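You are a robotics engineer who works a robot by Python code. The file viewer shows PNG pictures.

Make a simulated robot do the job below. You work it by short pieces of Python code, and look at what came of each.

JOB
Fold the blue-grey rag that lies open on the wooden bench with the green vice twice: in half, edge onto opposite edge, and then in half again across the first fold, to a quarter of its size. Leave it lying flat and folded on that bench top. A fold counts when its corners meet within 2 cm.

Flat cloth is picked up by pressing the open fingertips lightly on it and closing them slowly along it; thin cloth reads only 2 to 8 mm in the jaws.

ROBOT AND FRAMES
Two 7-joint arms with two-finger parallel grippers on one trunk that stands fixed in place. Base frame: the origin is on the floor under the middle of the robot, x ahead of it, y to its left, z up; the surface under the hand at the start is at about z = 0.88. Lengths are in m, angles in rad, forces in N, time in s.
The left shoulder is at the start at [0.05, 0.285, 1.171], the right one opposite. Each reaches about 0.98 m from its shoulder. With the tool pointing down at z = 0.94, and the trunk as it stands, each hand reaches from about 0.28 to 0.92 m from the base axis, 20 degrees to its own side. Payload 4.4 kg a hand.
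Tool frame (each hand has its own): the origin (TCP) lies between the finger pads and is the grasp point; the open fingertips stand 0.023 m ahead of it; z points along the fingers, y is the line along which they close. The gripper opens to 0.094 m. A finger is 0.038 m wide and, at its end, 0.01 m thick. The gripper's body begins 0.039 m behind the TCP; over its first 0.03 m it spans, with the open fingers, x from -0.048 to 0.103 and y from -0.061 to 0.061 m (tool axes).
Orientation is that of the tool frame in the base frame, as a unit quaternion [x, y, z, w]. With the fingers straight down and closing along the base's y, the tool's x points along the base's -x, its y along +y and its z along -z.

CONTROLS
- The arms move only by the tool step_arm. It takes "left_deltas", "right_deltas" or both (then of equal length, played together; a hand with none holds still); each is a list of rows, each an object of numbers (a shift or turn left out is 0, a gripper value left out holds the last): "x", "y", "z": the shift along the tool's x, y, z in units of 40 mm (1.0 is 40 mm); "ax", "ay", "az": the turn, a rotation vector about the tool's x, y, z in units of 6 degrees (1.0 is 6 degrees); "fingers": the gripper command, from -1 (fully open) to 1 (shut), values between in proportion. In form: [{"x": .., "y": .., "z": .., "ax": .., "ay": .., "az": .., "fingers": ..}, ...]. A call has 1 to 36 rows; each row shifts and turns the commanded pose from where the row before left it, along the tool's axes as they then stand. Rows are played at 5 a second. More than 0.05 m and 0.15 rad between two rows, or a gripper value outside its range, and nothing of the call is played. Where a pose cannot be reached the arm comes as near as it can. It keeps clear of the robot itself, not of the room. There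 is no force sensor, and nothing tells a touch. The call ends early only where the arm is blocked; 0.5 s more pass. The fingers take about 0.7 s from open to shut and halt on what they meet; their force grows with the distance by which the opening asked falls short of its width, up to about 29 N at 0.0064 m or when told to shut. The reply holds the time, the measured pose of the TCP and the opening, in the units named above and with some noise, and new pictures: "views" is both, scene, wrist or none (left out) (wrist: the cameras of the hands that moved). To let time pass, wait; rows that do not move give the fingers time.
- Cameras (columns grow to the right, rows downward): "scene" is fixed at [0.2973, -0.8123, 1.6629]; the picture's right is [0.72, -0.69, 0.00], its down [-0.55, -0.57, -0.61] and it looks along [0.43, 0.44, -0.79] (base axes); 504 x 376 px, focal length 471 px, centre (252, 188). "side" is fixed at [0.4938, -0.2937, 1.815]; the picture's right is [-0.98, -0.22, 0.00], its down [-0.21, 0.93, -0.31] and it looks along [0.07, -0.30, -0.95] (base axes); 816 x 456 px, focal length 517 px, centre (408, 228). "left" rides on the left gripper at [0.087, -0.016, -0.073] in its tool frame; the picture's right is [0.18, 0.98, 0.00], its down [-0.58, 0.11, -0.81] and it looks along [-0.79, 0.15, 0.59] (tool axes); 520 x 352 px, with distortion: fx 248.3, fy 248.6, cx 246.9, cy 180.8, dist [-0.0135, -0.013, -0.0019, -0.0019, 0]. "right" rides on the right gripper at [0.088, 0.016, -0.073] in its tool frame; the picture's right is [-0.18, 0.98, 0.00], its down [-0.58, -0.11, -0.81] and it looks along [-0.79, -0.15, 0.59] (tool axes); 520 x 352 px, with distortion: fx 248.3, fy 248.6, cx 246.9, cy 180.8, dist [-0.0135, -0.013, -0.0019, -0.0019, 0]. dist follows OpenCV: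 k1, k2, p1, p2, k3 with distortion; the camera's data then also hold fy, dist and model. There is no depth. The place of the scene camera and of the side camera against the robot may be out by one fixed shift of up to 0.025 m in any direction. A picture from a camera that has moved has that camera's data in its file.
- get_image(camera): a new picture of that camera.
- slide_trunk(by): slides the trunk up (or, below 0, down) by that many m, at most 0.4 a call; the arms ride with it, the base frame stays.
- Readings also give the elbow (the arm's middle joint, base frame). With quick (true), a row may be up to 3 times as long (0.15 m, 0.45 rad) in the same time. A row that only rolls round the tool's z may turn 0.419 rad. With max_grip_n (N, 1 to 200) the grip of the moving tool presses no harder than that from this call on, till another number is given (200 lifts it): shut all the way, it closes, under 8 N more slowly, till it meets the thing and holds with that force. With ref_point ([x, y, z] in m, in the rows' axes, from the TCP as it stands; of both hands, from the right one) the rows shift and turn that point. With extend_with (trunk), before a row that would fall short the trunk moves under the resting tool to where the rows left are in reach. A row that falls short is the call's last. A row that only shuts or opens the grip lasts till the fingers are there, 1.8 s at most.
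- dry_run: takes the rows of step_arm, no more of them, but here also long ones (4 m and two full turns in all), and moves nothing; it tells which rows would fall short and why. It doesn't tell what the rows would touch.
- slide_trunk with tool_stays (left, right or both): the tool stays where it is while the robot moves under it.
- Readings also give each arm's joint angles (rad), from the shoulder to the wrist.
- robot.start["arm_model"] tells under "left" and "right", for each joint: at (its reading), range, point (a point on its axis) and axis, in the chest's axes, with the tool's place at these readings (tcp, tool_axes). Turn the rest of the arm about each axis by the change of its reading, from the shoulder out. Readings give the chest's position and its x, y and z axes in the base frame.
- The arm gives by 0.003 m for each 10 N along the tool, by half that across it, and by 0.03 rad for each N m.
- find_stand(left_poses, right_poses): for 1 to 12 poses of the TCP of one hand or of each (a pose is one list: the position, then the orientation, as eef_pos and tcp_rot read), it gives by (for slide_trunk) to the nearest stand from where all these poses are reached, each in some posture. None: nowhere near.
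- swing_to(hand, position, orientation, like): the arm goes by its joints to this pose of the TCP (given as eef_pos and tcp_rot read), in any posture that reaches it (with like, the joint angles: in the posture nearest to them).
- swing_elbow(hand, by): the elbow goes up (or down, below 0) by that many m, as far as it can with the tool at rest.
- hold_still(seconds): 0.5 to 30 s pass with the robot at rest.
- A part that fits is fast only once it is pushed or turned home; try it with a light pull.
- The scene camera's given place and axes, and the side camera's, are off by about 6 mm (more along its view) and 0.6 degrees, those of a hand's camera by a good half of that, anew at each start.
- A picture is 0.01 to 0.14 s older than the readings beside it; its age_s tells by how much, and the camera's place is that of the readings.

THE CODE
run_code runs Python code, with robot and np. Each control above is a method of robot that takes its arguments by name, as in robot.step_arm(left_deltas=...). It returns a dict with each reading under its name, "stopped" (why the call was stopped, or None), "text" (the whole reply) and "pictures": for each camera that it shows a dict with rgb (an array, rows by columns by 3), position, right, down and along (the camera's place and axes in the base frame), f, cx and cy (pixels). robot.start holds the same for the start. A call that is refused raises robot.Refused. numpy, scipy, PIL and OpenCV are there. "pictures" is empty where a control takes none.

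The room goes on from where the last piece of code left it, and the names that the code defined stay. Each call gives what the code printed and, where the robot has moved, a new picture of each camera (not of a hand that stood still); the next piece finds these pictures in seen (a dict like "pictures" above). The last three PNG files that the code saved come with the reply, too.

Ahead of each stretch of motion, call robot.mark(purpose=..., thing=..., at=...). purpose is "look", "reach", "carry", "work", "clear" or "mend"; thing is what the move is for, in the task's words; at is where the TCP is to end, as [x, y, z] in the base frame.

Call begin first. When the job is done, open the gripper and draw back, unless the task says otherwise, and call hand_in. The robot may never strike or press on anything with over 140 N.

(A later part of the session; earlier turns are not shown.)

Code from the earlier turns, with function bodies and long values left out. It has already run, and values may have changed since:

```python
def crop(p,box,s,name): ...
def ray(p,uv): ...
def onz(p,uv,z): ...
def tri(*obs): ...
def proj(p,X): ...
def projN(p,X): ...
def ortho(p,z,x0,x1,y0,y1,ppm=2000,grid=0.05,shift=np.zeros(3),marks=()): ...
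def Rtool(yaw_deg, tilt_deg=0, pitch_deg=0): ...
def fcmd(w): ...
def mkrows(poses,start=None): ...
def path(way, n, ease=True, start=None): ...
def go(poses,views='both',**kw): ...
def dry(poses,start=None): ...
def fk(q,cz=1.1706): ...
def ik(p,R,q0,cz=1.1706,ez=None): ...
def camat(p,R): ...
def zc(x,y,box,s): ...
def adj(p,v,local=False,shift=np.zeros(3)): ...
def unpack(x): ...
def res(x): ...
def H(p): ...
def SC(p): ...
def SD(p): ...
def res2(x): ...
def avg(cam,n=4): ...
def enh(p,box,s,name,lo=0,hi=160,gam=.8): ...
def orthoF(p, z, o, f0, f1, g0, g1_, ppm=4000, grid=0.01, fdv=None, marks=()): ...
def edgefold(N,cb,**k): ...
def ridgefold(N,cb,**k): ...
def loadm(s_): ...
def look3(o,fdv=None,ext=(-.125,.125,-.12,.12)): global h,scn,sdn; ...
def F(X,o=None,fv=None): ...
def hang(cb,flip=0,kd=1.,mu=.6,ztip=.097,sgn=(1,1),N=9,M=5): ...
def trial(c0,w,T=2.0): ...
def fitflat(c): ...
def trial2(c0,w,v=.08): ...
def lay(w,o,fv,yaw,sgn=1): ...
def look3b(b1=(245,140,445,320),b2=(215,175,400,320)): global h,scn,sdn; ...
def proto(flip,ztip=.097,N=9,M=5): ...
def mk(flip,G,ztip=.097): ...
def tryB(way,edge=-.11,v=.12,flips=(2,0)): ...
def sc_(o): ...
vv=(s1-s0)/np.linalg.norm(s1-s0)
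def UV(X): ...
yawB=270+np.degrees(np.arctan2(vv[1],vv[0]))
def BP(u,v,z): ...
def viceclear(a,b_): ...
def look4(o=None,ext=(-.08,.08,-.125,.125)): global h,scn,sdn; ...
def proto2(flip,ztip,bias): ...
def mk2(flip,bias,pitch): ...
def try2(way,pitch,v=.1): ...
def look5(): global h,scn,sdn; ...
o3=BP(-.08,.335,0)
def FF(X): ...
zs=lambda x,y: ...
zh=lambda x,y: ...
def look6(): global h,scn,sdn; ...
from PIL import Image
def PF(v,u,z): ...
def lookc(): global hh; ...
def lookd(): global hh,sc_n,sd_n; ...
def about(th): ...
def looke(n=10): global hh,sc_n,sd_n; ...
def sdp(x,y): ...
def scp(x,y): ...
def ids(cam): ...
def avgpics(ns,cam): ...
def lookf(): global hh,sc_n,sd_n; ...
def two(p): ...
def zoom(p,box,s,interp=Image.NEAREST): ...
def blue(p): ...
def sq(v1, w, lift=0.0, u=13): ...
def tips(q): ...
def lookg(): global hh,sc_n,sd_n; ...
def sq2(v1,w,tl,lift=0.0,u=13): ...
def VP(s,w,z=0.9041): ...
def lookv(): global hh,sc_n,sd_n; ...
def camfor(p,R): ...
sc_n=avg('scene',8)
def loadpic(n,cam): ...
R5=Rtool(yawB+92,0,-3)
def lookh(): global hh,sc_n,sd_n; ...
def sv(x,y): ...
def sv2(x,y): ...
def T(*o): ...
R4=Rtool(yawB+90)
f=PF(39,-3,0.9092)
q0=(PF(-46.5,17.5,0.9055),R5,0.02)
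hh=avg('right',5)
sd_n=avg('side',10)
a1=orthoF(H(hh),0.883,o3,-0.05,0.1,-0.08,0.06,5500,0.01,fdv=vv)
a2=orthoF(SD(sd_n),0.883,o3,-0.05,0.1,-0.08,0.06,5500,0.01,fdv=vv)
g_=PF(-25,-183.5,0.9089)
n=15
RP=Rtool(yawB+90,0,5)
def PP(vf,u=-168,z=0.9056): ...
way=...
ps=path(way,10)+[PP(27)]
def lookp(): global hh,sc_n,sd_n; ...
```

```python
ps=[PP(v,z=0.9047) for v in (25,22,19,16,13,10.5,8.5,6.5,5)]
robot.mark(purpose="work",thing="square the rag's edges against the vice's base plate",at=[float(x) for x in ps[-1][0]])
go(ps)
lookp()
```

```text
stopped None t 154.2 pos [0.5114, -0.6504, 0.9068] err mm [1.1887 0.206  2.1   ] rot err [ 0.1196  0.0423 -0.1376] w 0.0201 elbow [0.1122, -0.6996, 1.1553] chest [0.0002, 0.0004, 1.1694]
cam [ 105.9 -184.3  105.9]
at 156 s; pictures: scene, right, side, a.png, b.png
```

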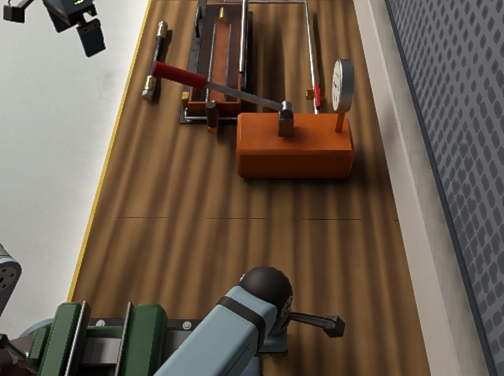

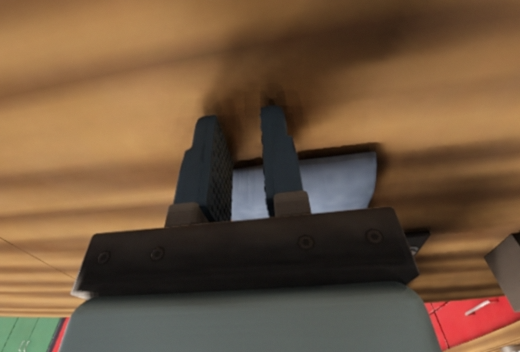

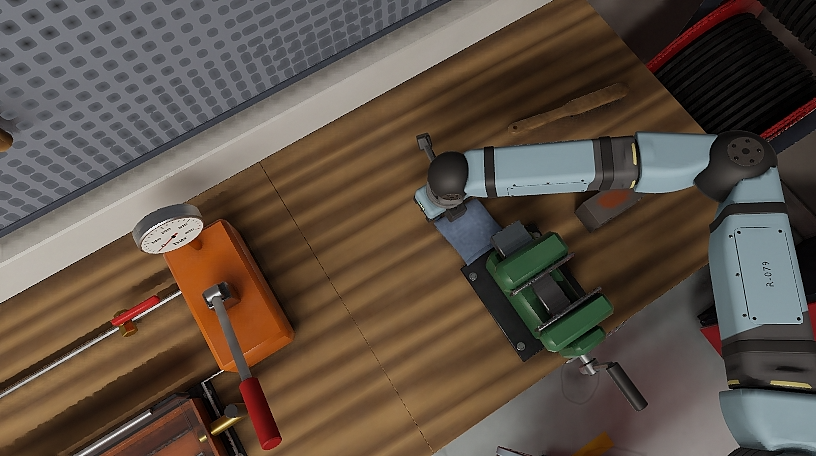

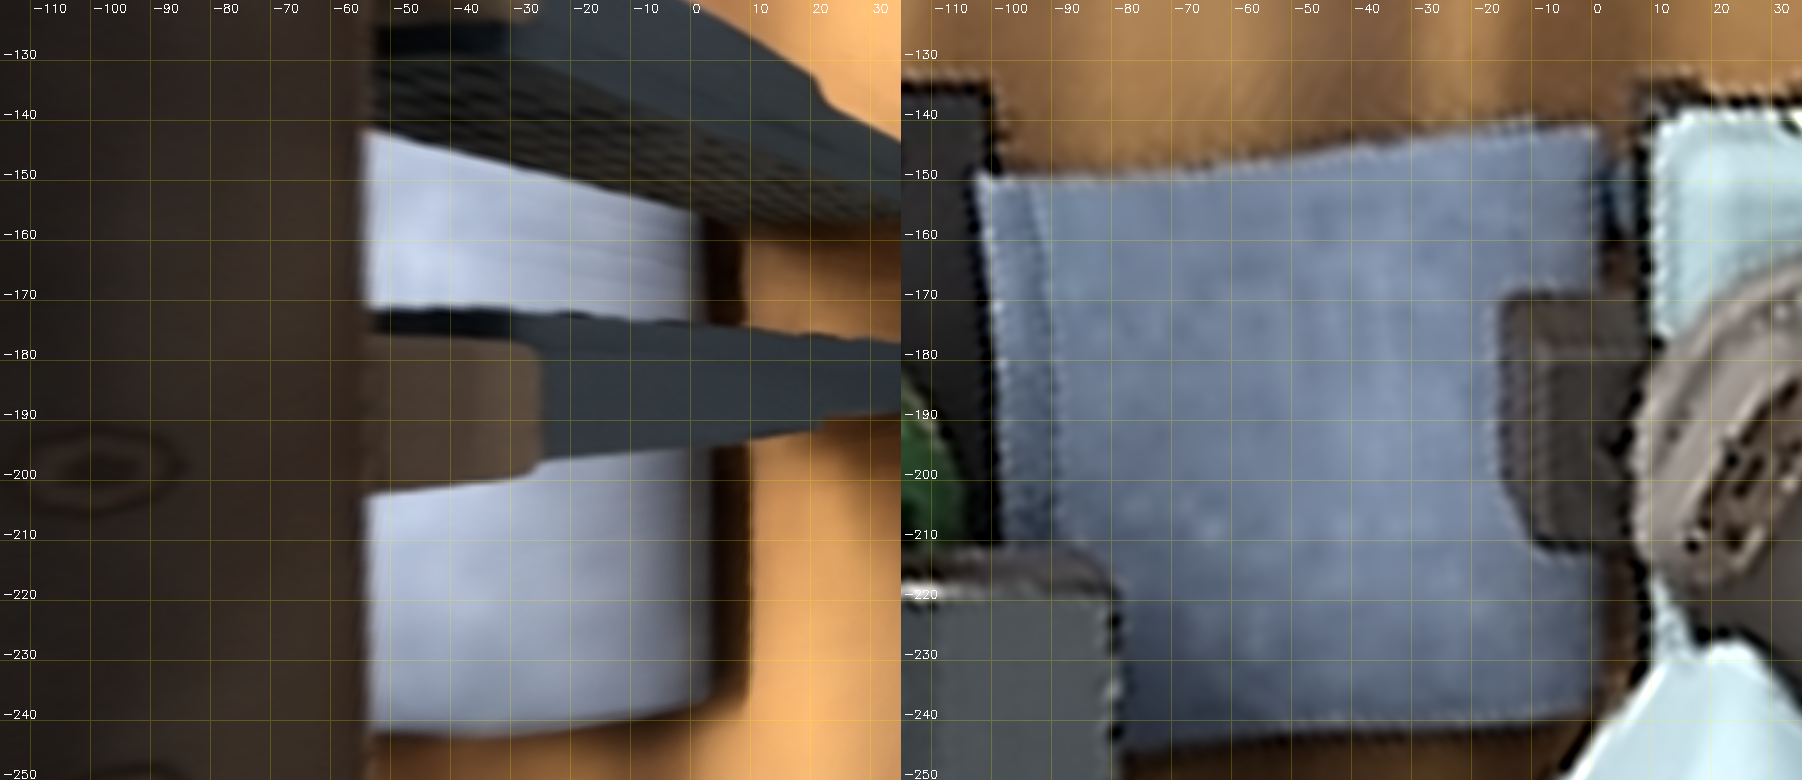

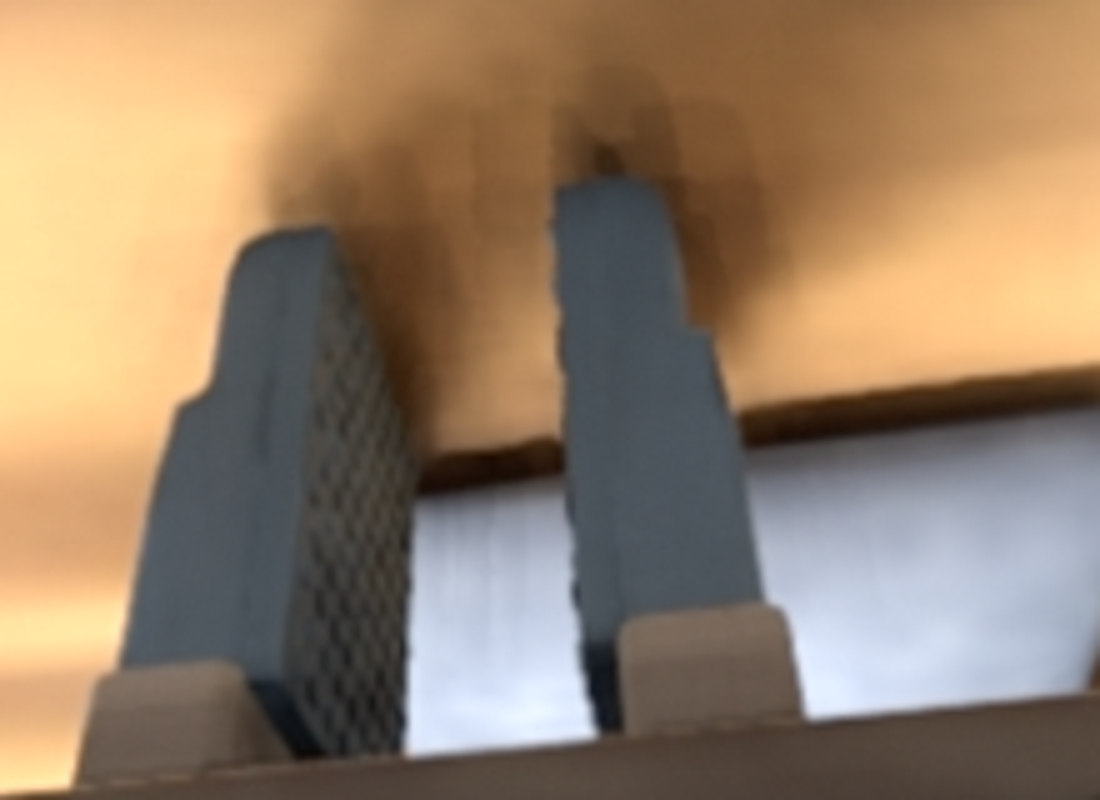

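```python
lookp()
sc_n=avg('scene',8)
Image.fromarray(np.clip(sc_n['rgb'],0,255).astype(np.uint8)).resize((1008,752),Image.BICUBIC).save('c.png')
```

```text
cam [ 105.9 -184.3  105.9]
at 156 s; pictures: a.png, b.png, c.png
```

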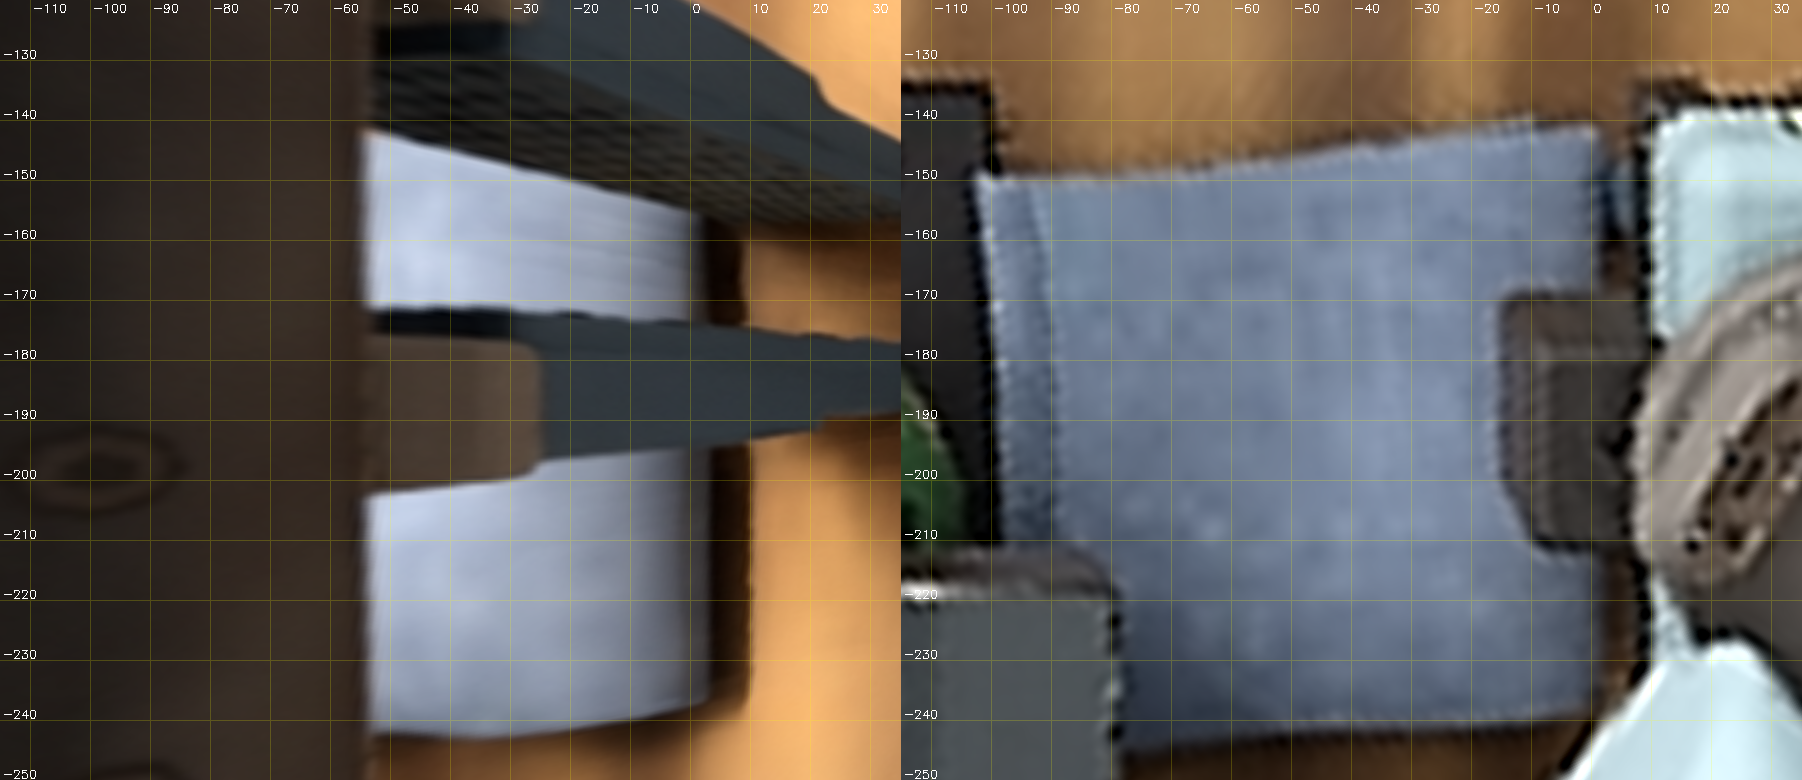

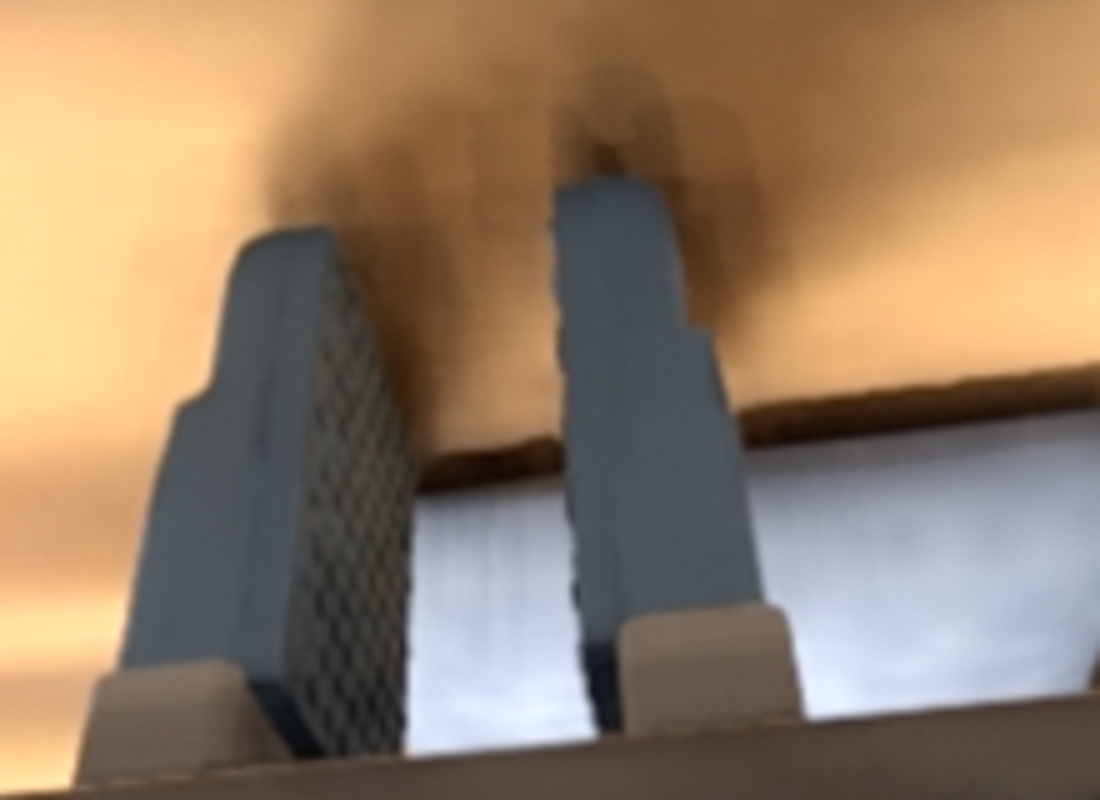

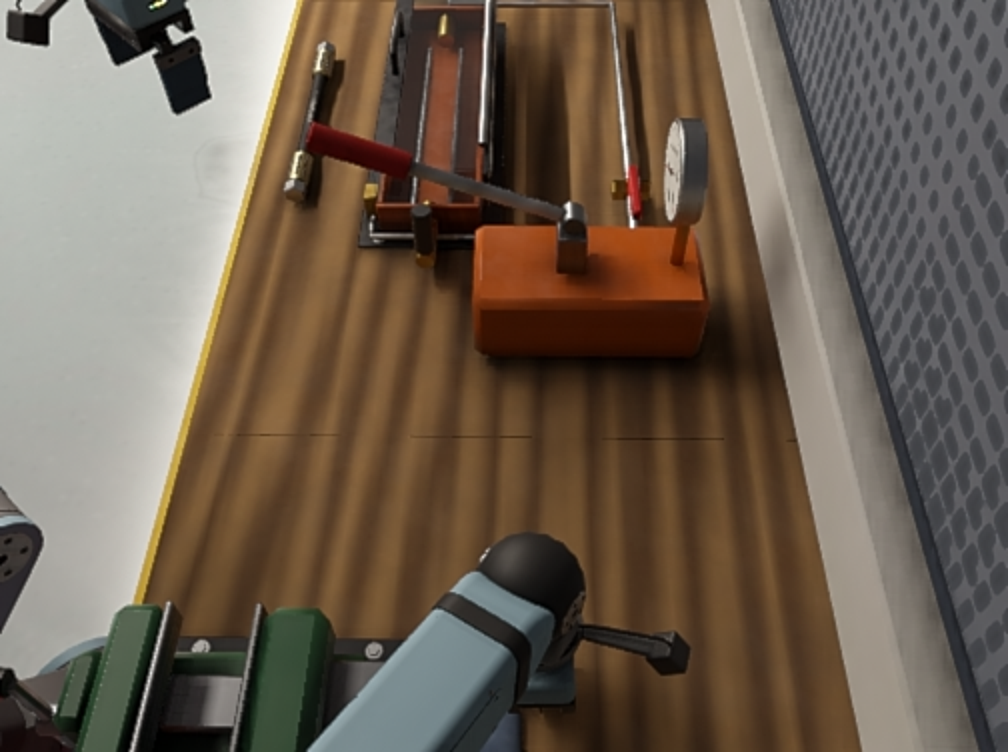

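```python
tgt=PP(2.5,z=0.9049)
robot.mark(purpose='work',thing='the folded rag (square its corners)',at=[float(x) for x in tgt[0]])
r=go(path([tgt],3),views='none')
lookp()
```

```text
stopped None t 157.0 pos [0.5078, -0.6492, 0.9056] err mm [-0.6501 -0.3684  0.7   ] rot err [ 0.1196  0.0423 -0.1376] w 0.0201 elbow [0.1152, -0.7022, 1.1558] chest [0.0002, 0.0004, 1.1694]
cam [ 103.9 -185.3  106.3]
at 157 s; pictures: scene, side, a.png, b.png
```

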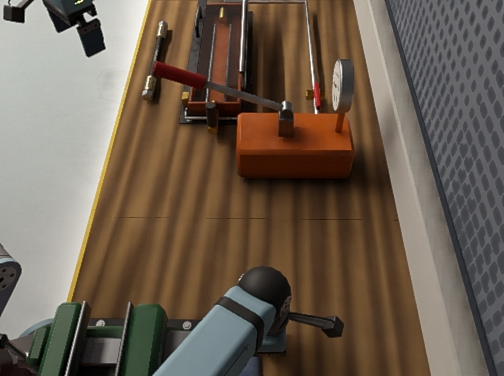

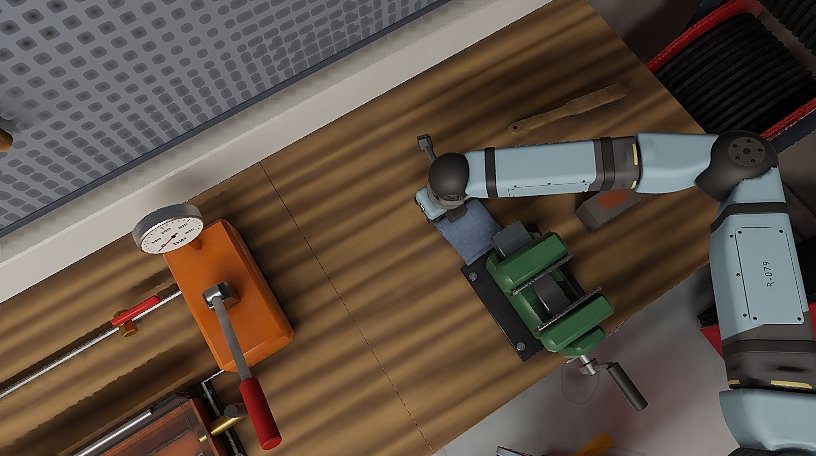

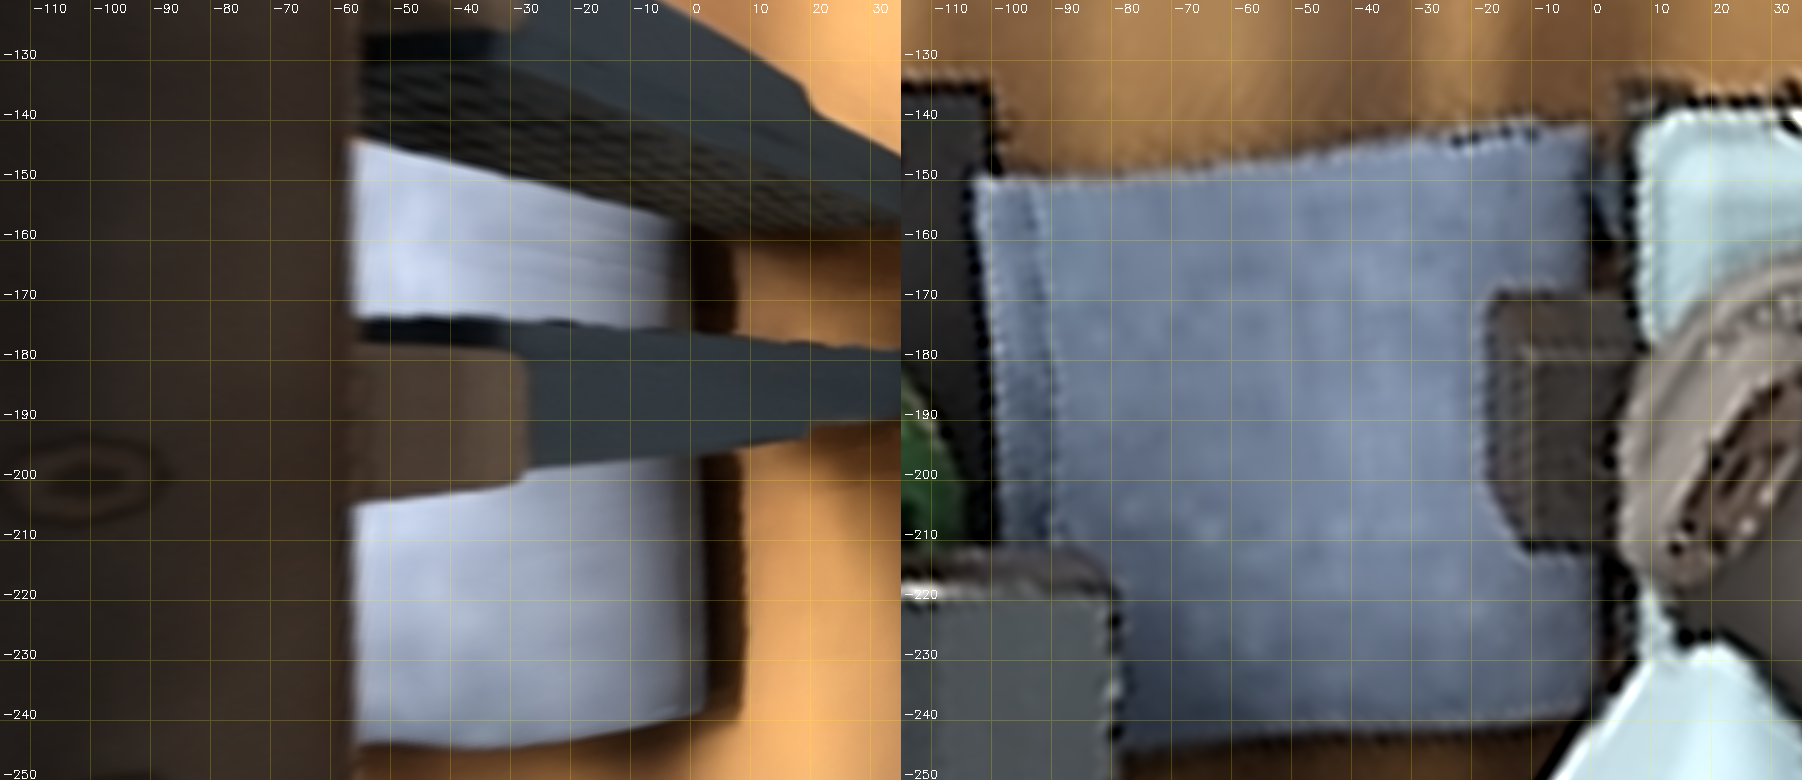

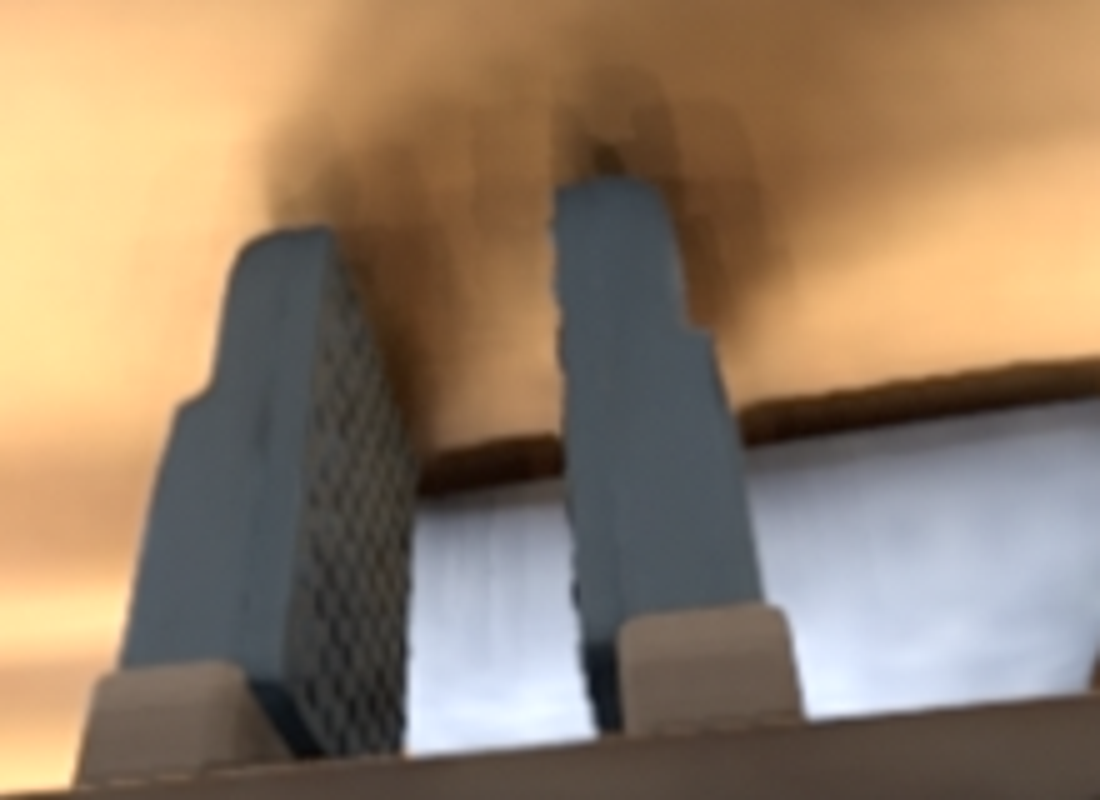

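```python
w1=PP(10,z=0.9075); w2=(PF(30,-178,0.935),R4,0.02)
robot.mark(purpose='clear',thing='the folded rag',at=[float(x) for x in w2[0]])
r=go(path([w1,w2],7),views='none')
lookp()
```

```text
stopped None t 158.6 pos [0.5088, -0.6627, 0.9363] err mm [-0.372   1.0544  1.3   ] rot err [ 0.1058 -0.0441 -0.2926] w 0.0201 elbow [0.1162, -0.6977, 1.158] chest [0.0001, 0.0005, 1.1694]
cam [ 121.2 -193.7  127.7]
at 159 s; pictures: scene, right, side, a.png, b.png
```

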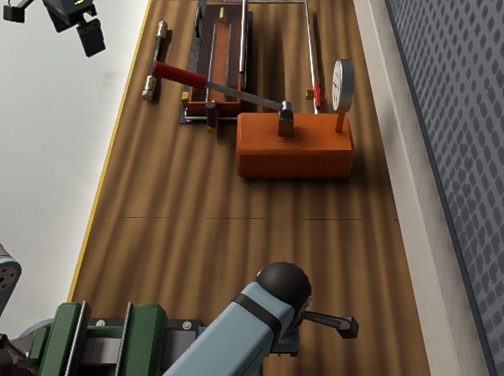

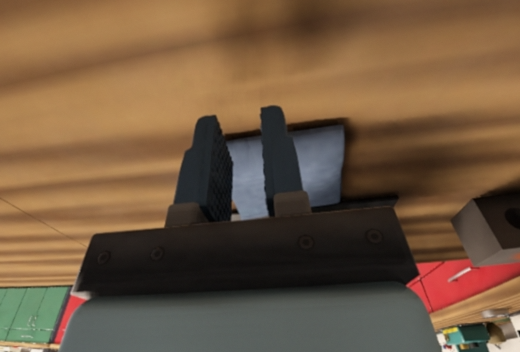

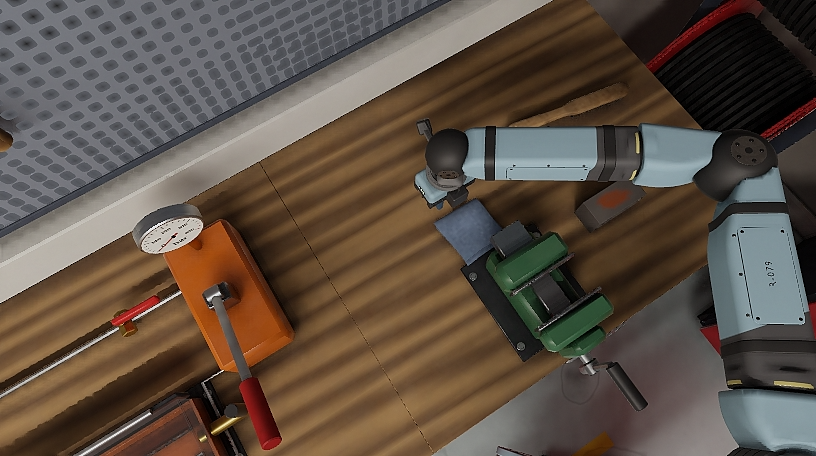

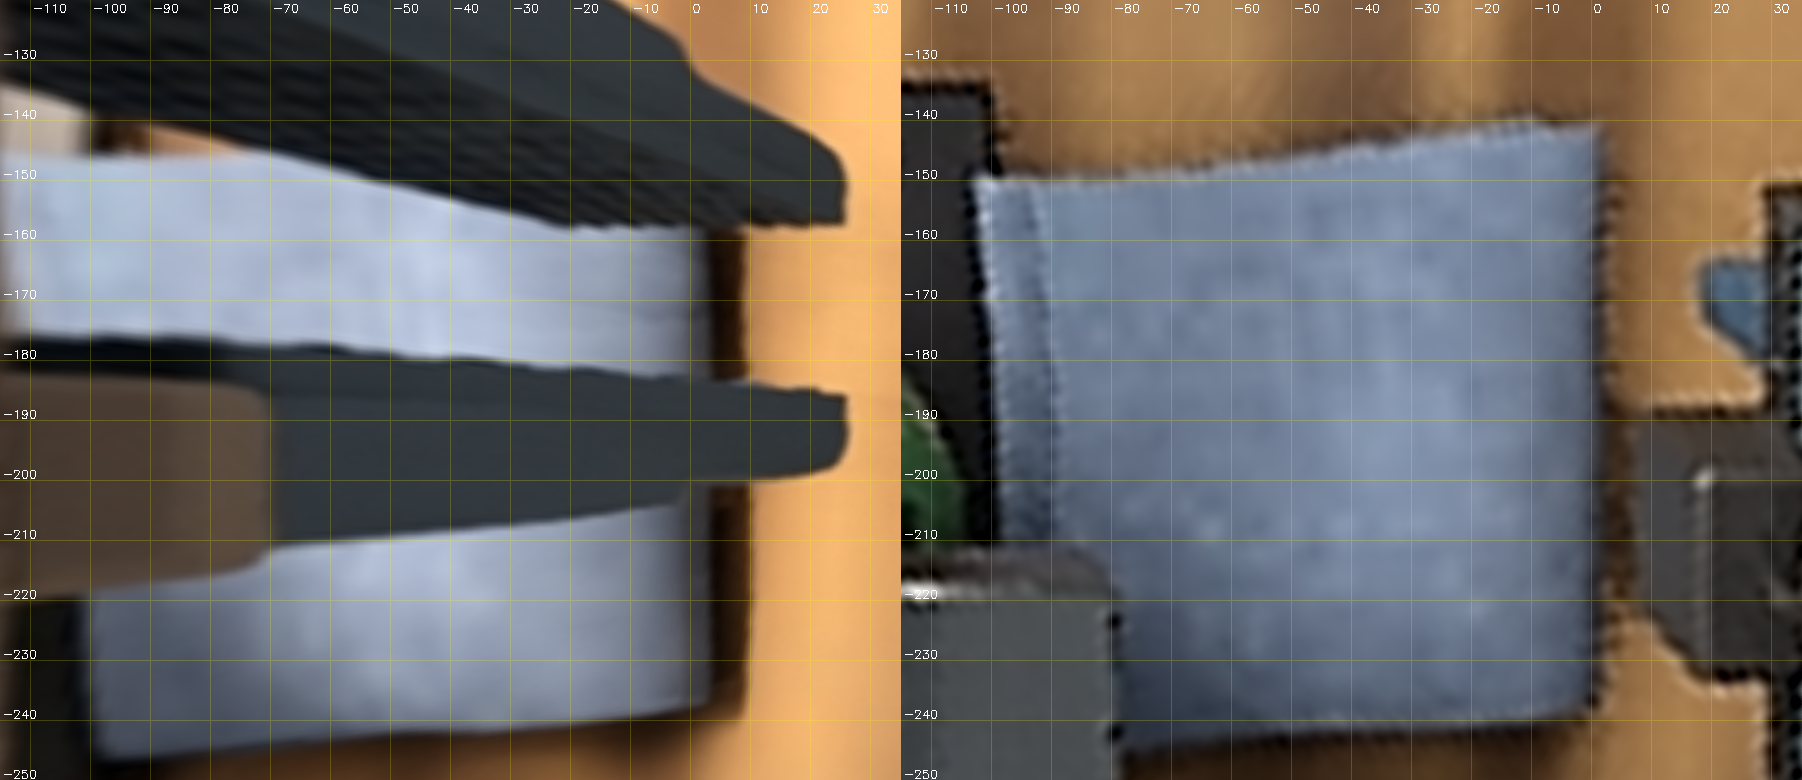

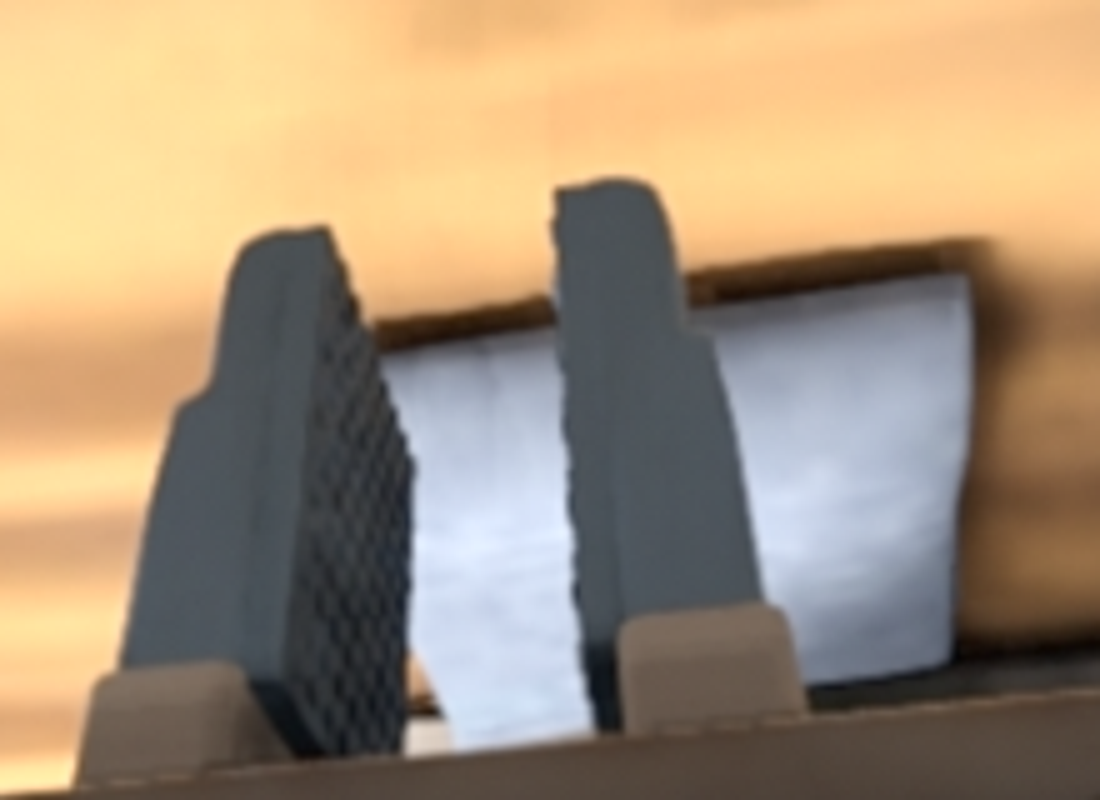

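```python
print('side cam',np.round(FF(SD(sd_n)['position']),1))
sd_rel=sd_n
w1=(PF(-20,-174,0.928),RP,0.02); w2=(PF(-31,-173,0.9175),RP,0.02); w3=(PF(-31,-173,0.9103),RP,0.02)
robot.mark(purpose='reach',thing='the folded rag',at=[float(x) for x in w3[0]])
r=go(path([w1,w2,w3],10),views='none')
lookp()
```

```text
side cam [-236.1   60.9  939.3]
stopped None t 160.9 pos [0.4687, -0.6175, 0.9108] err mm [-1.0494 -0.5629  0.5   ] rot err [ 0.2252 -0.0017 -0.133 ] w 0.0201 elbow [0.0813, -0.7017, 1.1608] chest [0.0002, 0.0004, 1.1694]
cam [  53.3 -189.1  111. ]
at 161 s; pictures: scene, right, side, a.png, b.png
```

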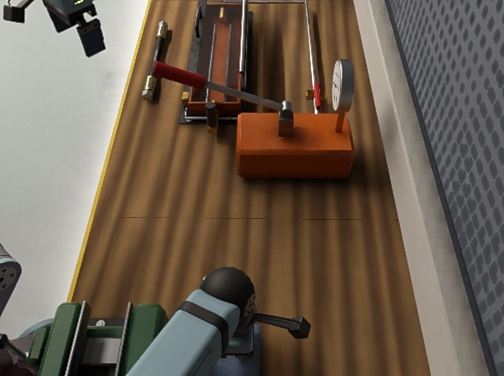

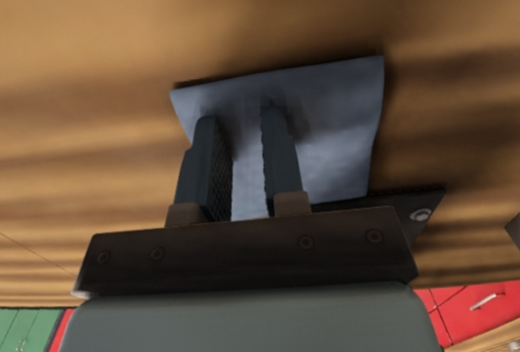

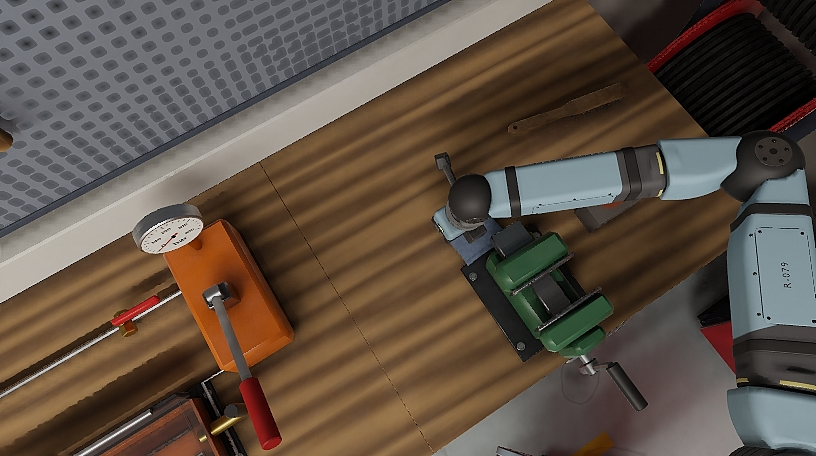

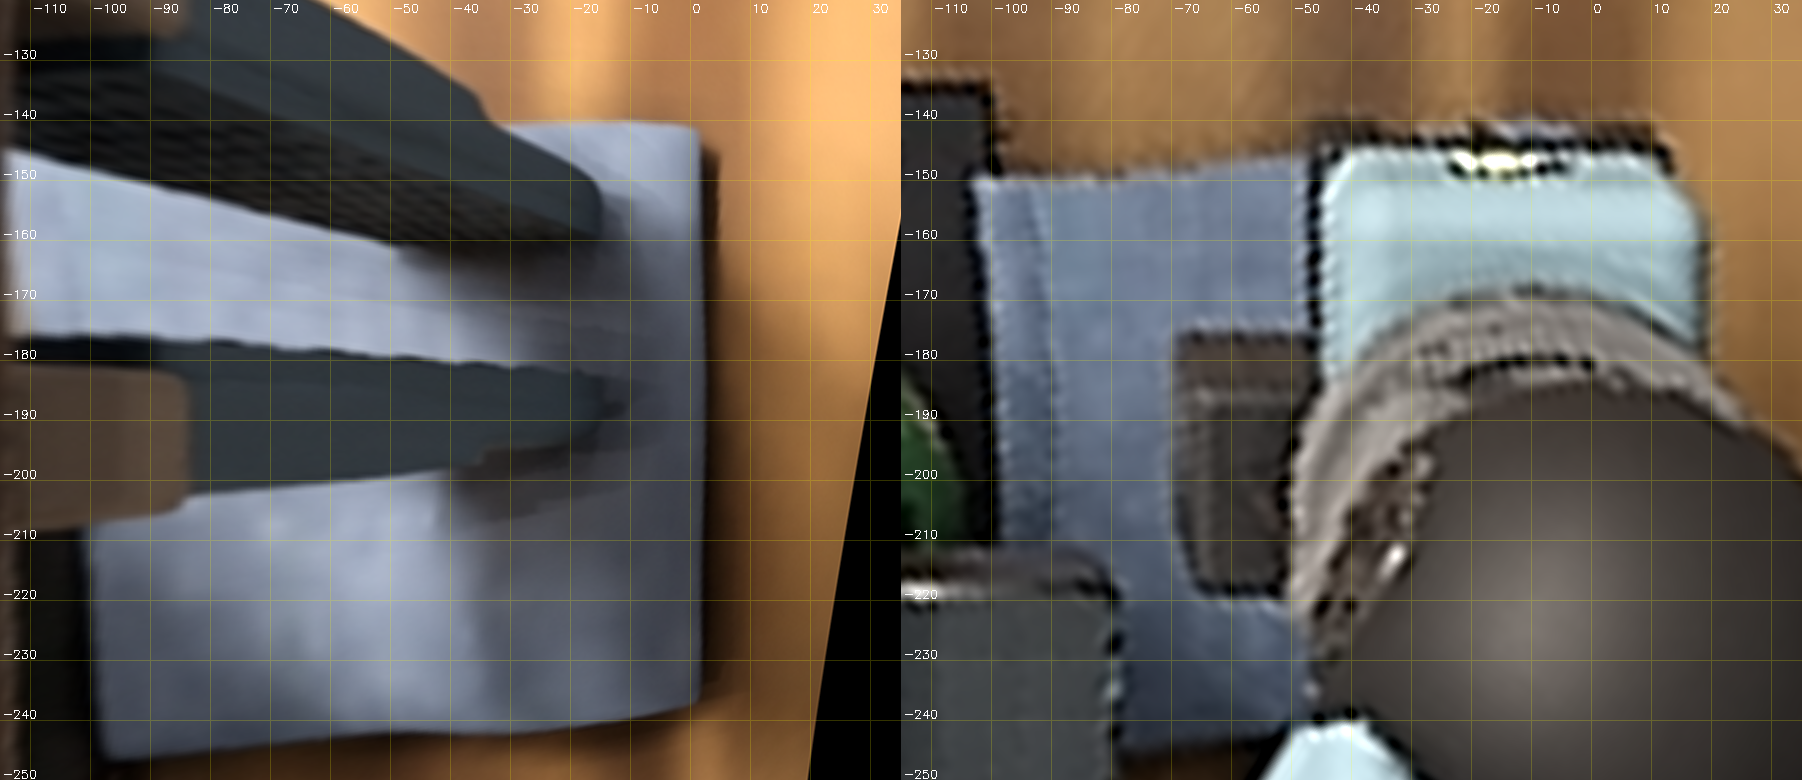

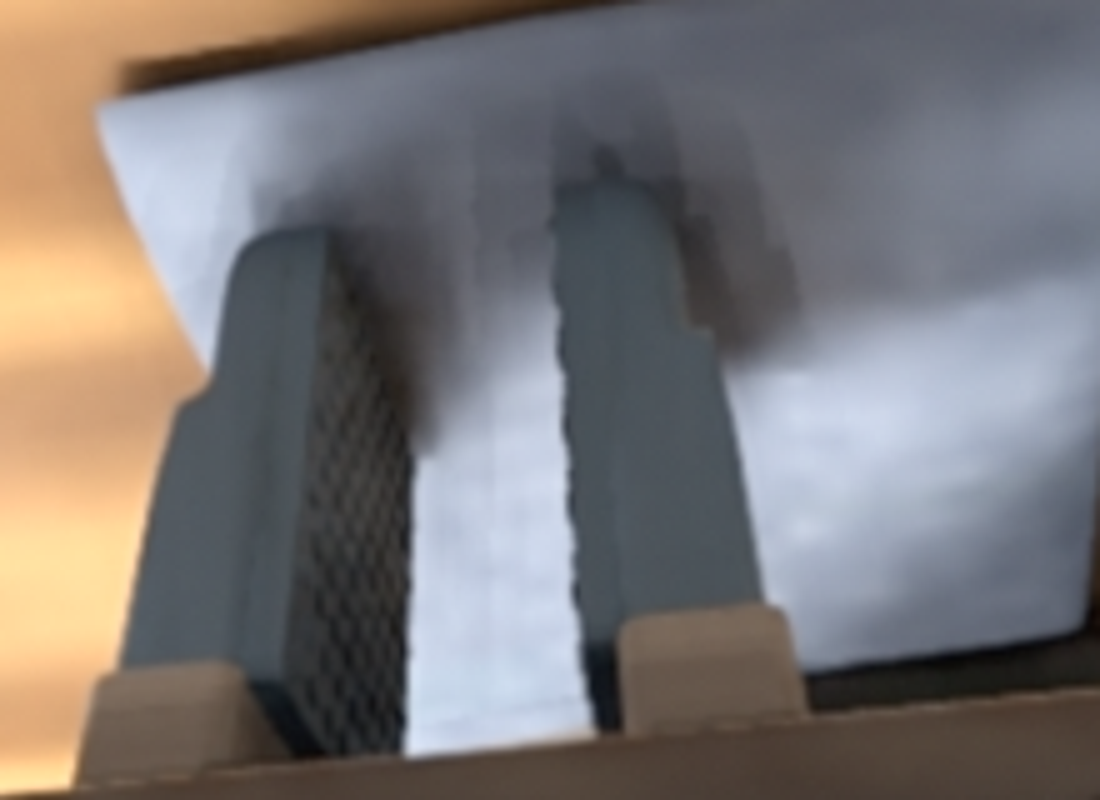

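```python
w=(PF(-21,-161,0.9101),RP,0.02)
robot.mark(purpose='carry',thing='the folded rag',at=[float(x) for x in PF(5,-120,0.9101)])
r=go(path([w],5),views='none')
def lookq(v0,u0):
    global hh,sd_n
    hh=avg('right',6); sd_n=avg('side',12)
    t=[np.array(orthoF(c,0.883,o3,v0,v0+0.15,u0,u0+0.13,6000,0.01,fdv=vv)) for c in (H(hh),SD(sd_n))]
    Image.fromarray(np.hstack(t)).save('a.png'); print('cam',np.round(FF(H(hh)['position']),1))
lookq(-0.115,-0.25)
```

```text
stopped None t 162.2 pos [0.4843, -0.6157, 0.9114] err mm [-1.0109 -0.1188  1.3   ] rot err [ 0.2252 -0.0017 -0.133 ] w 0.0201 elbow [0.0976, -0.703, 1.1588] chest [0.0002, 0.0004, 1.1694]
cam [  63.3 -177.4  110.9]
at 162 s; pictures: scene, right, side, a.png
```

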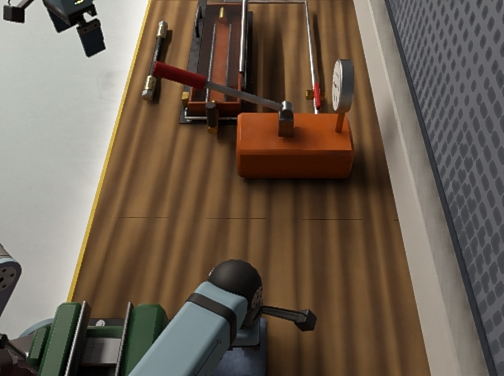

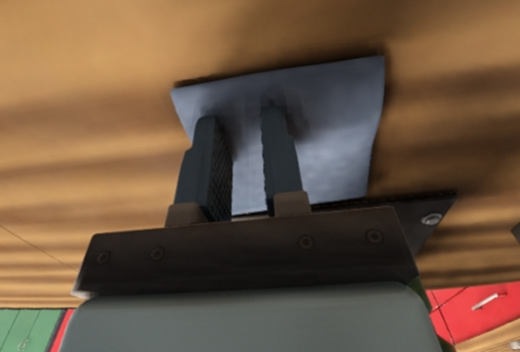

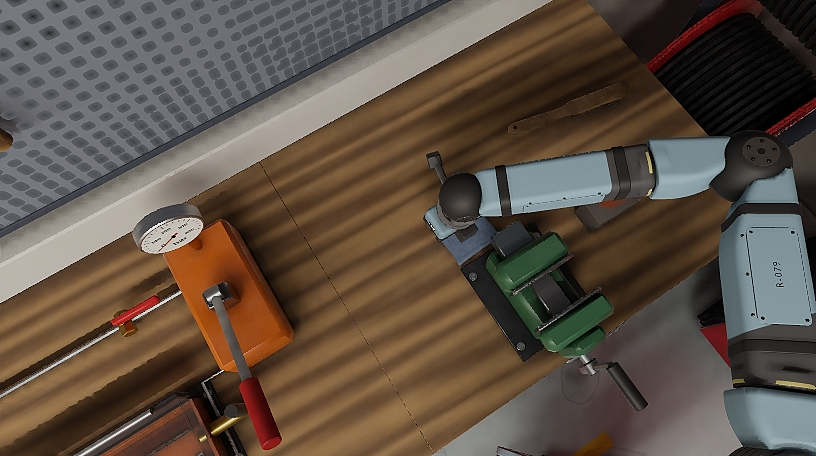

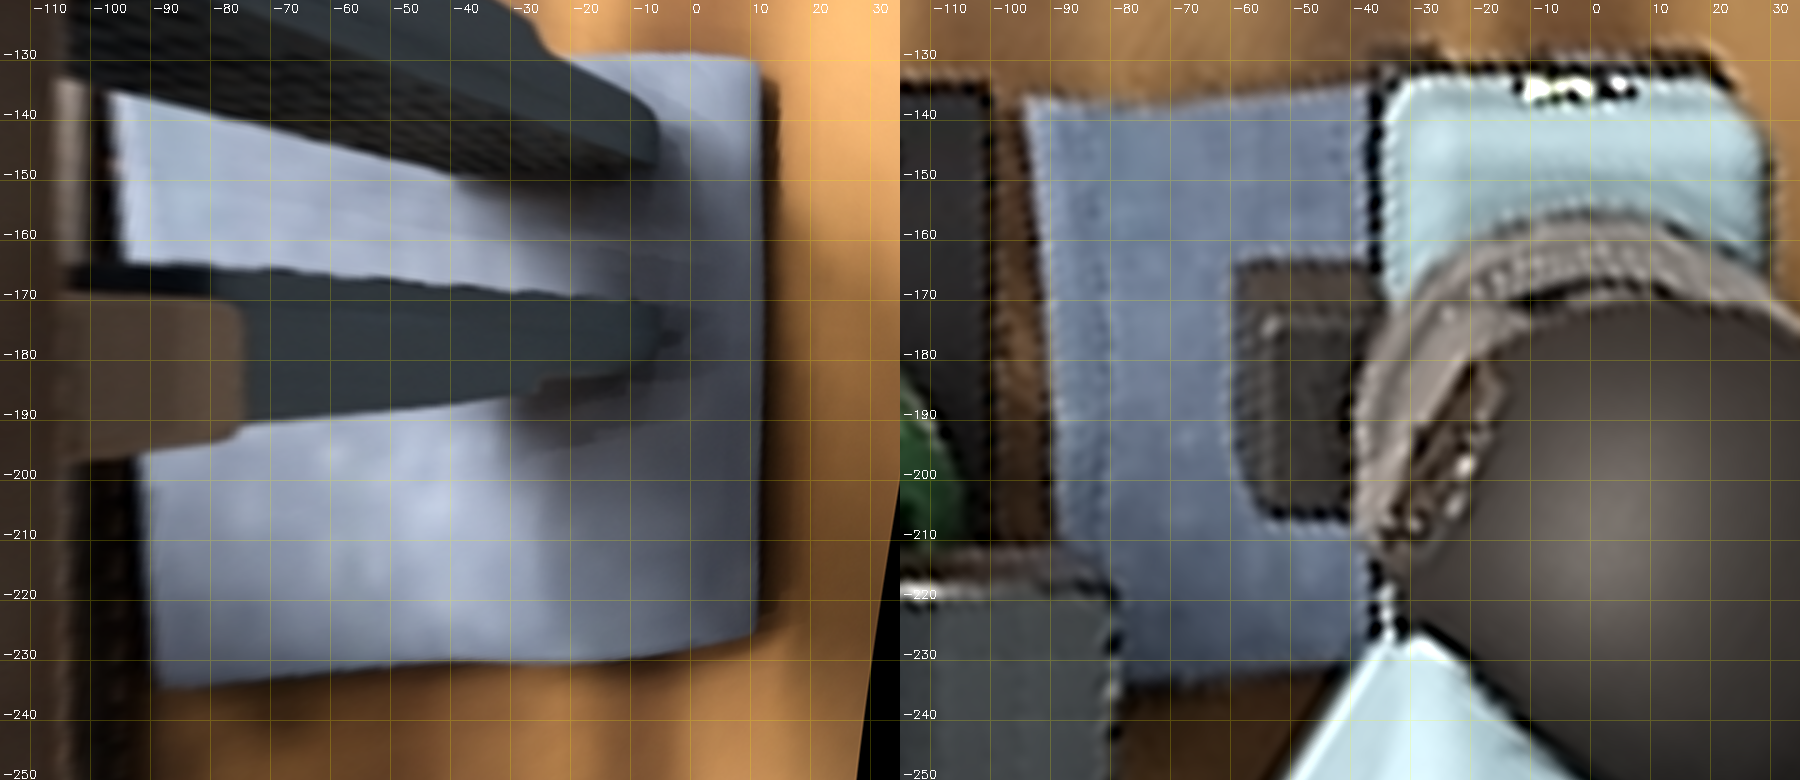

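```python
w=(PF(5,-110,0.9101),RP,0.02)
robot.mark(purpose='carry',thing='the folded rag',at=[float(x) for x in w[0]])
r=go(path([w],11),views='none')
lookq(-0.09,-0.2)
```

```text
stopped None t 164.7 pos [0.5399, -0.5984, 0.9108] err mm [ 0.0759 -0.292   0.7   ] rot err [ 0.2252 -0.0017 -0.133 ] w 0.0201 elbow [0.1498, -0.6913, 1.1505] chest [0.0003, 0.0004, 1.1692]
cam [  90.4 -127.1  109.9]
at 165 s; pictures: scene, right, side, a.png
```

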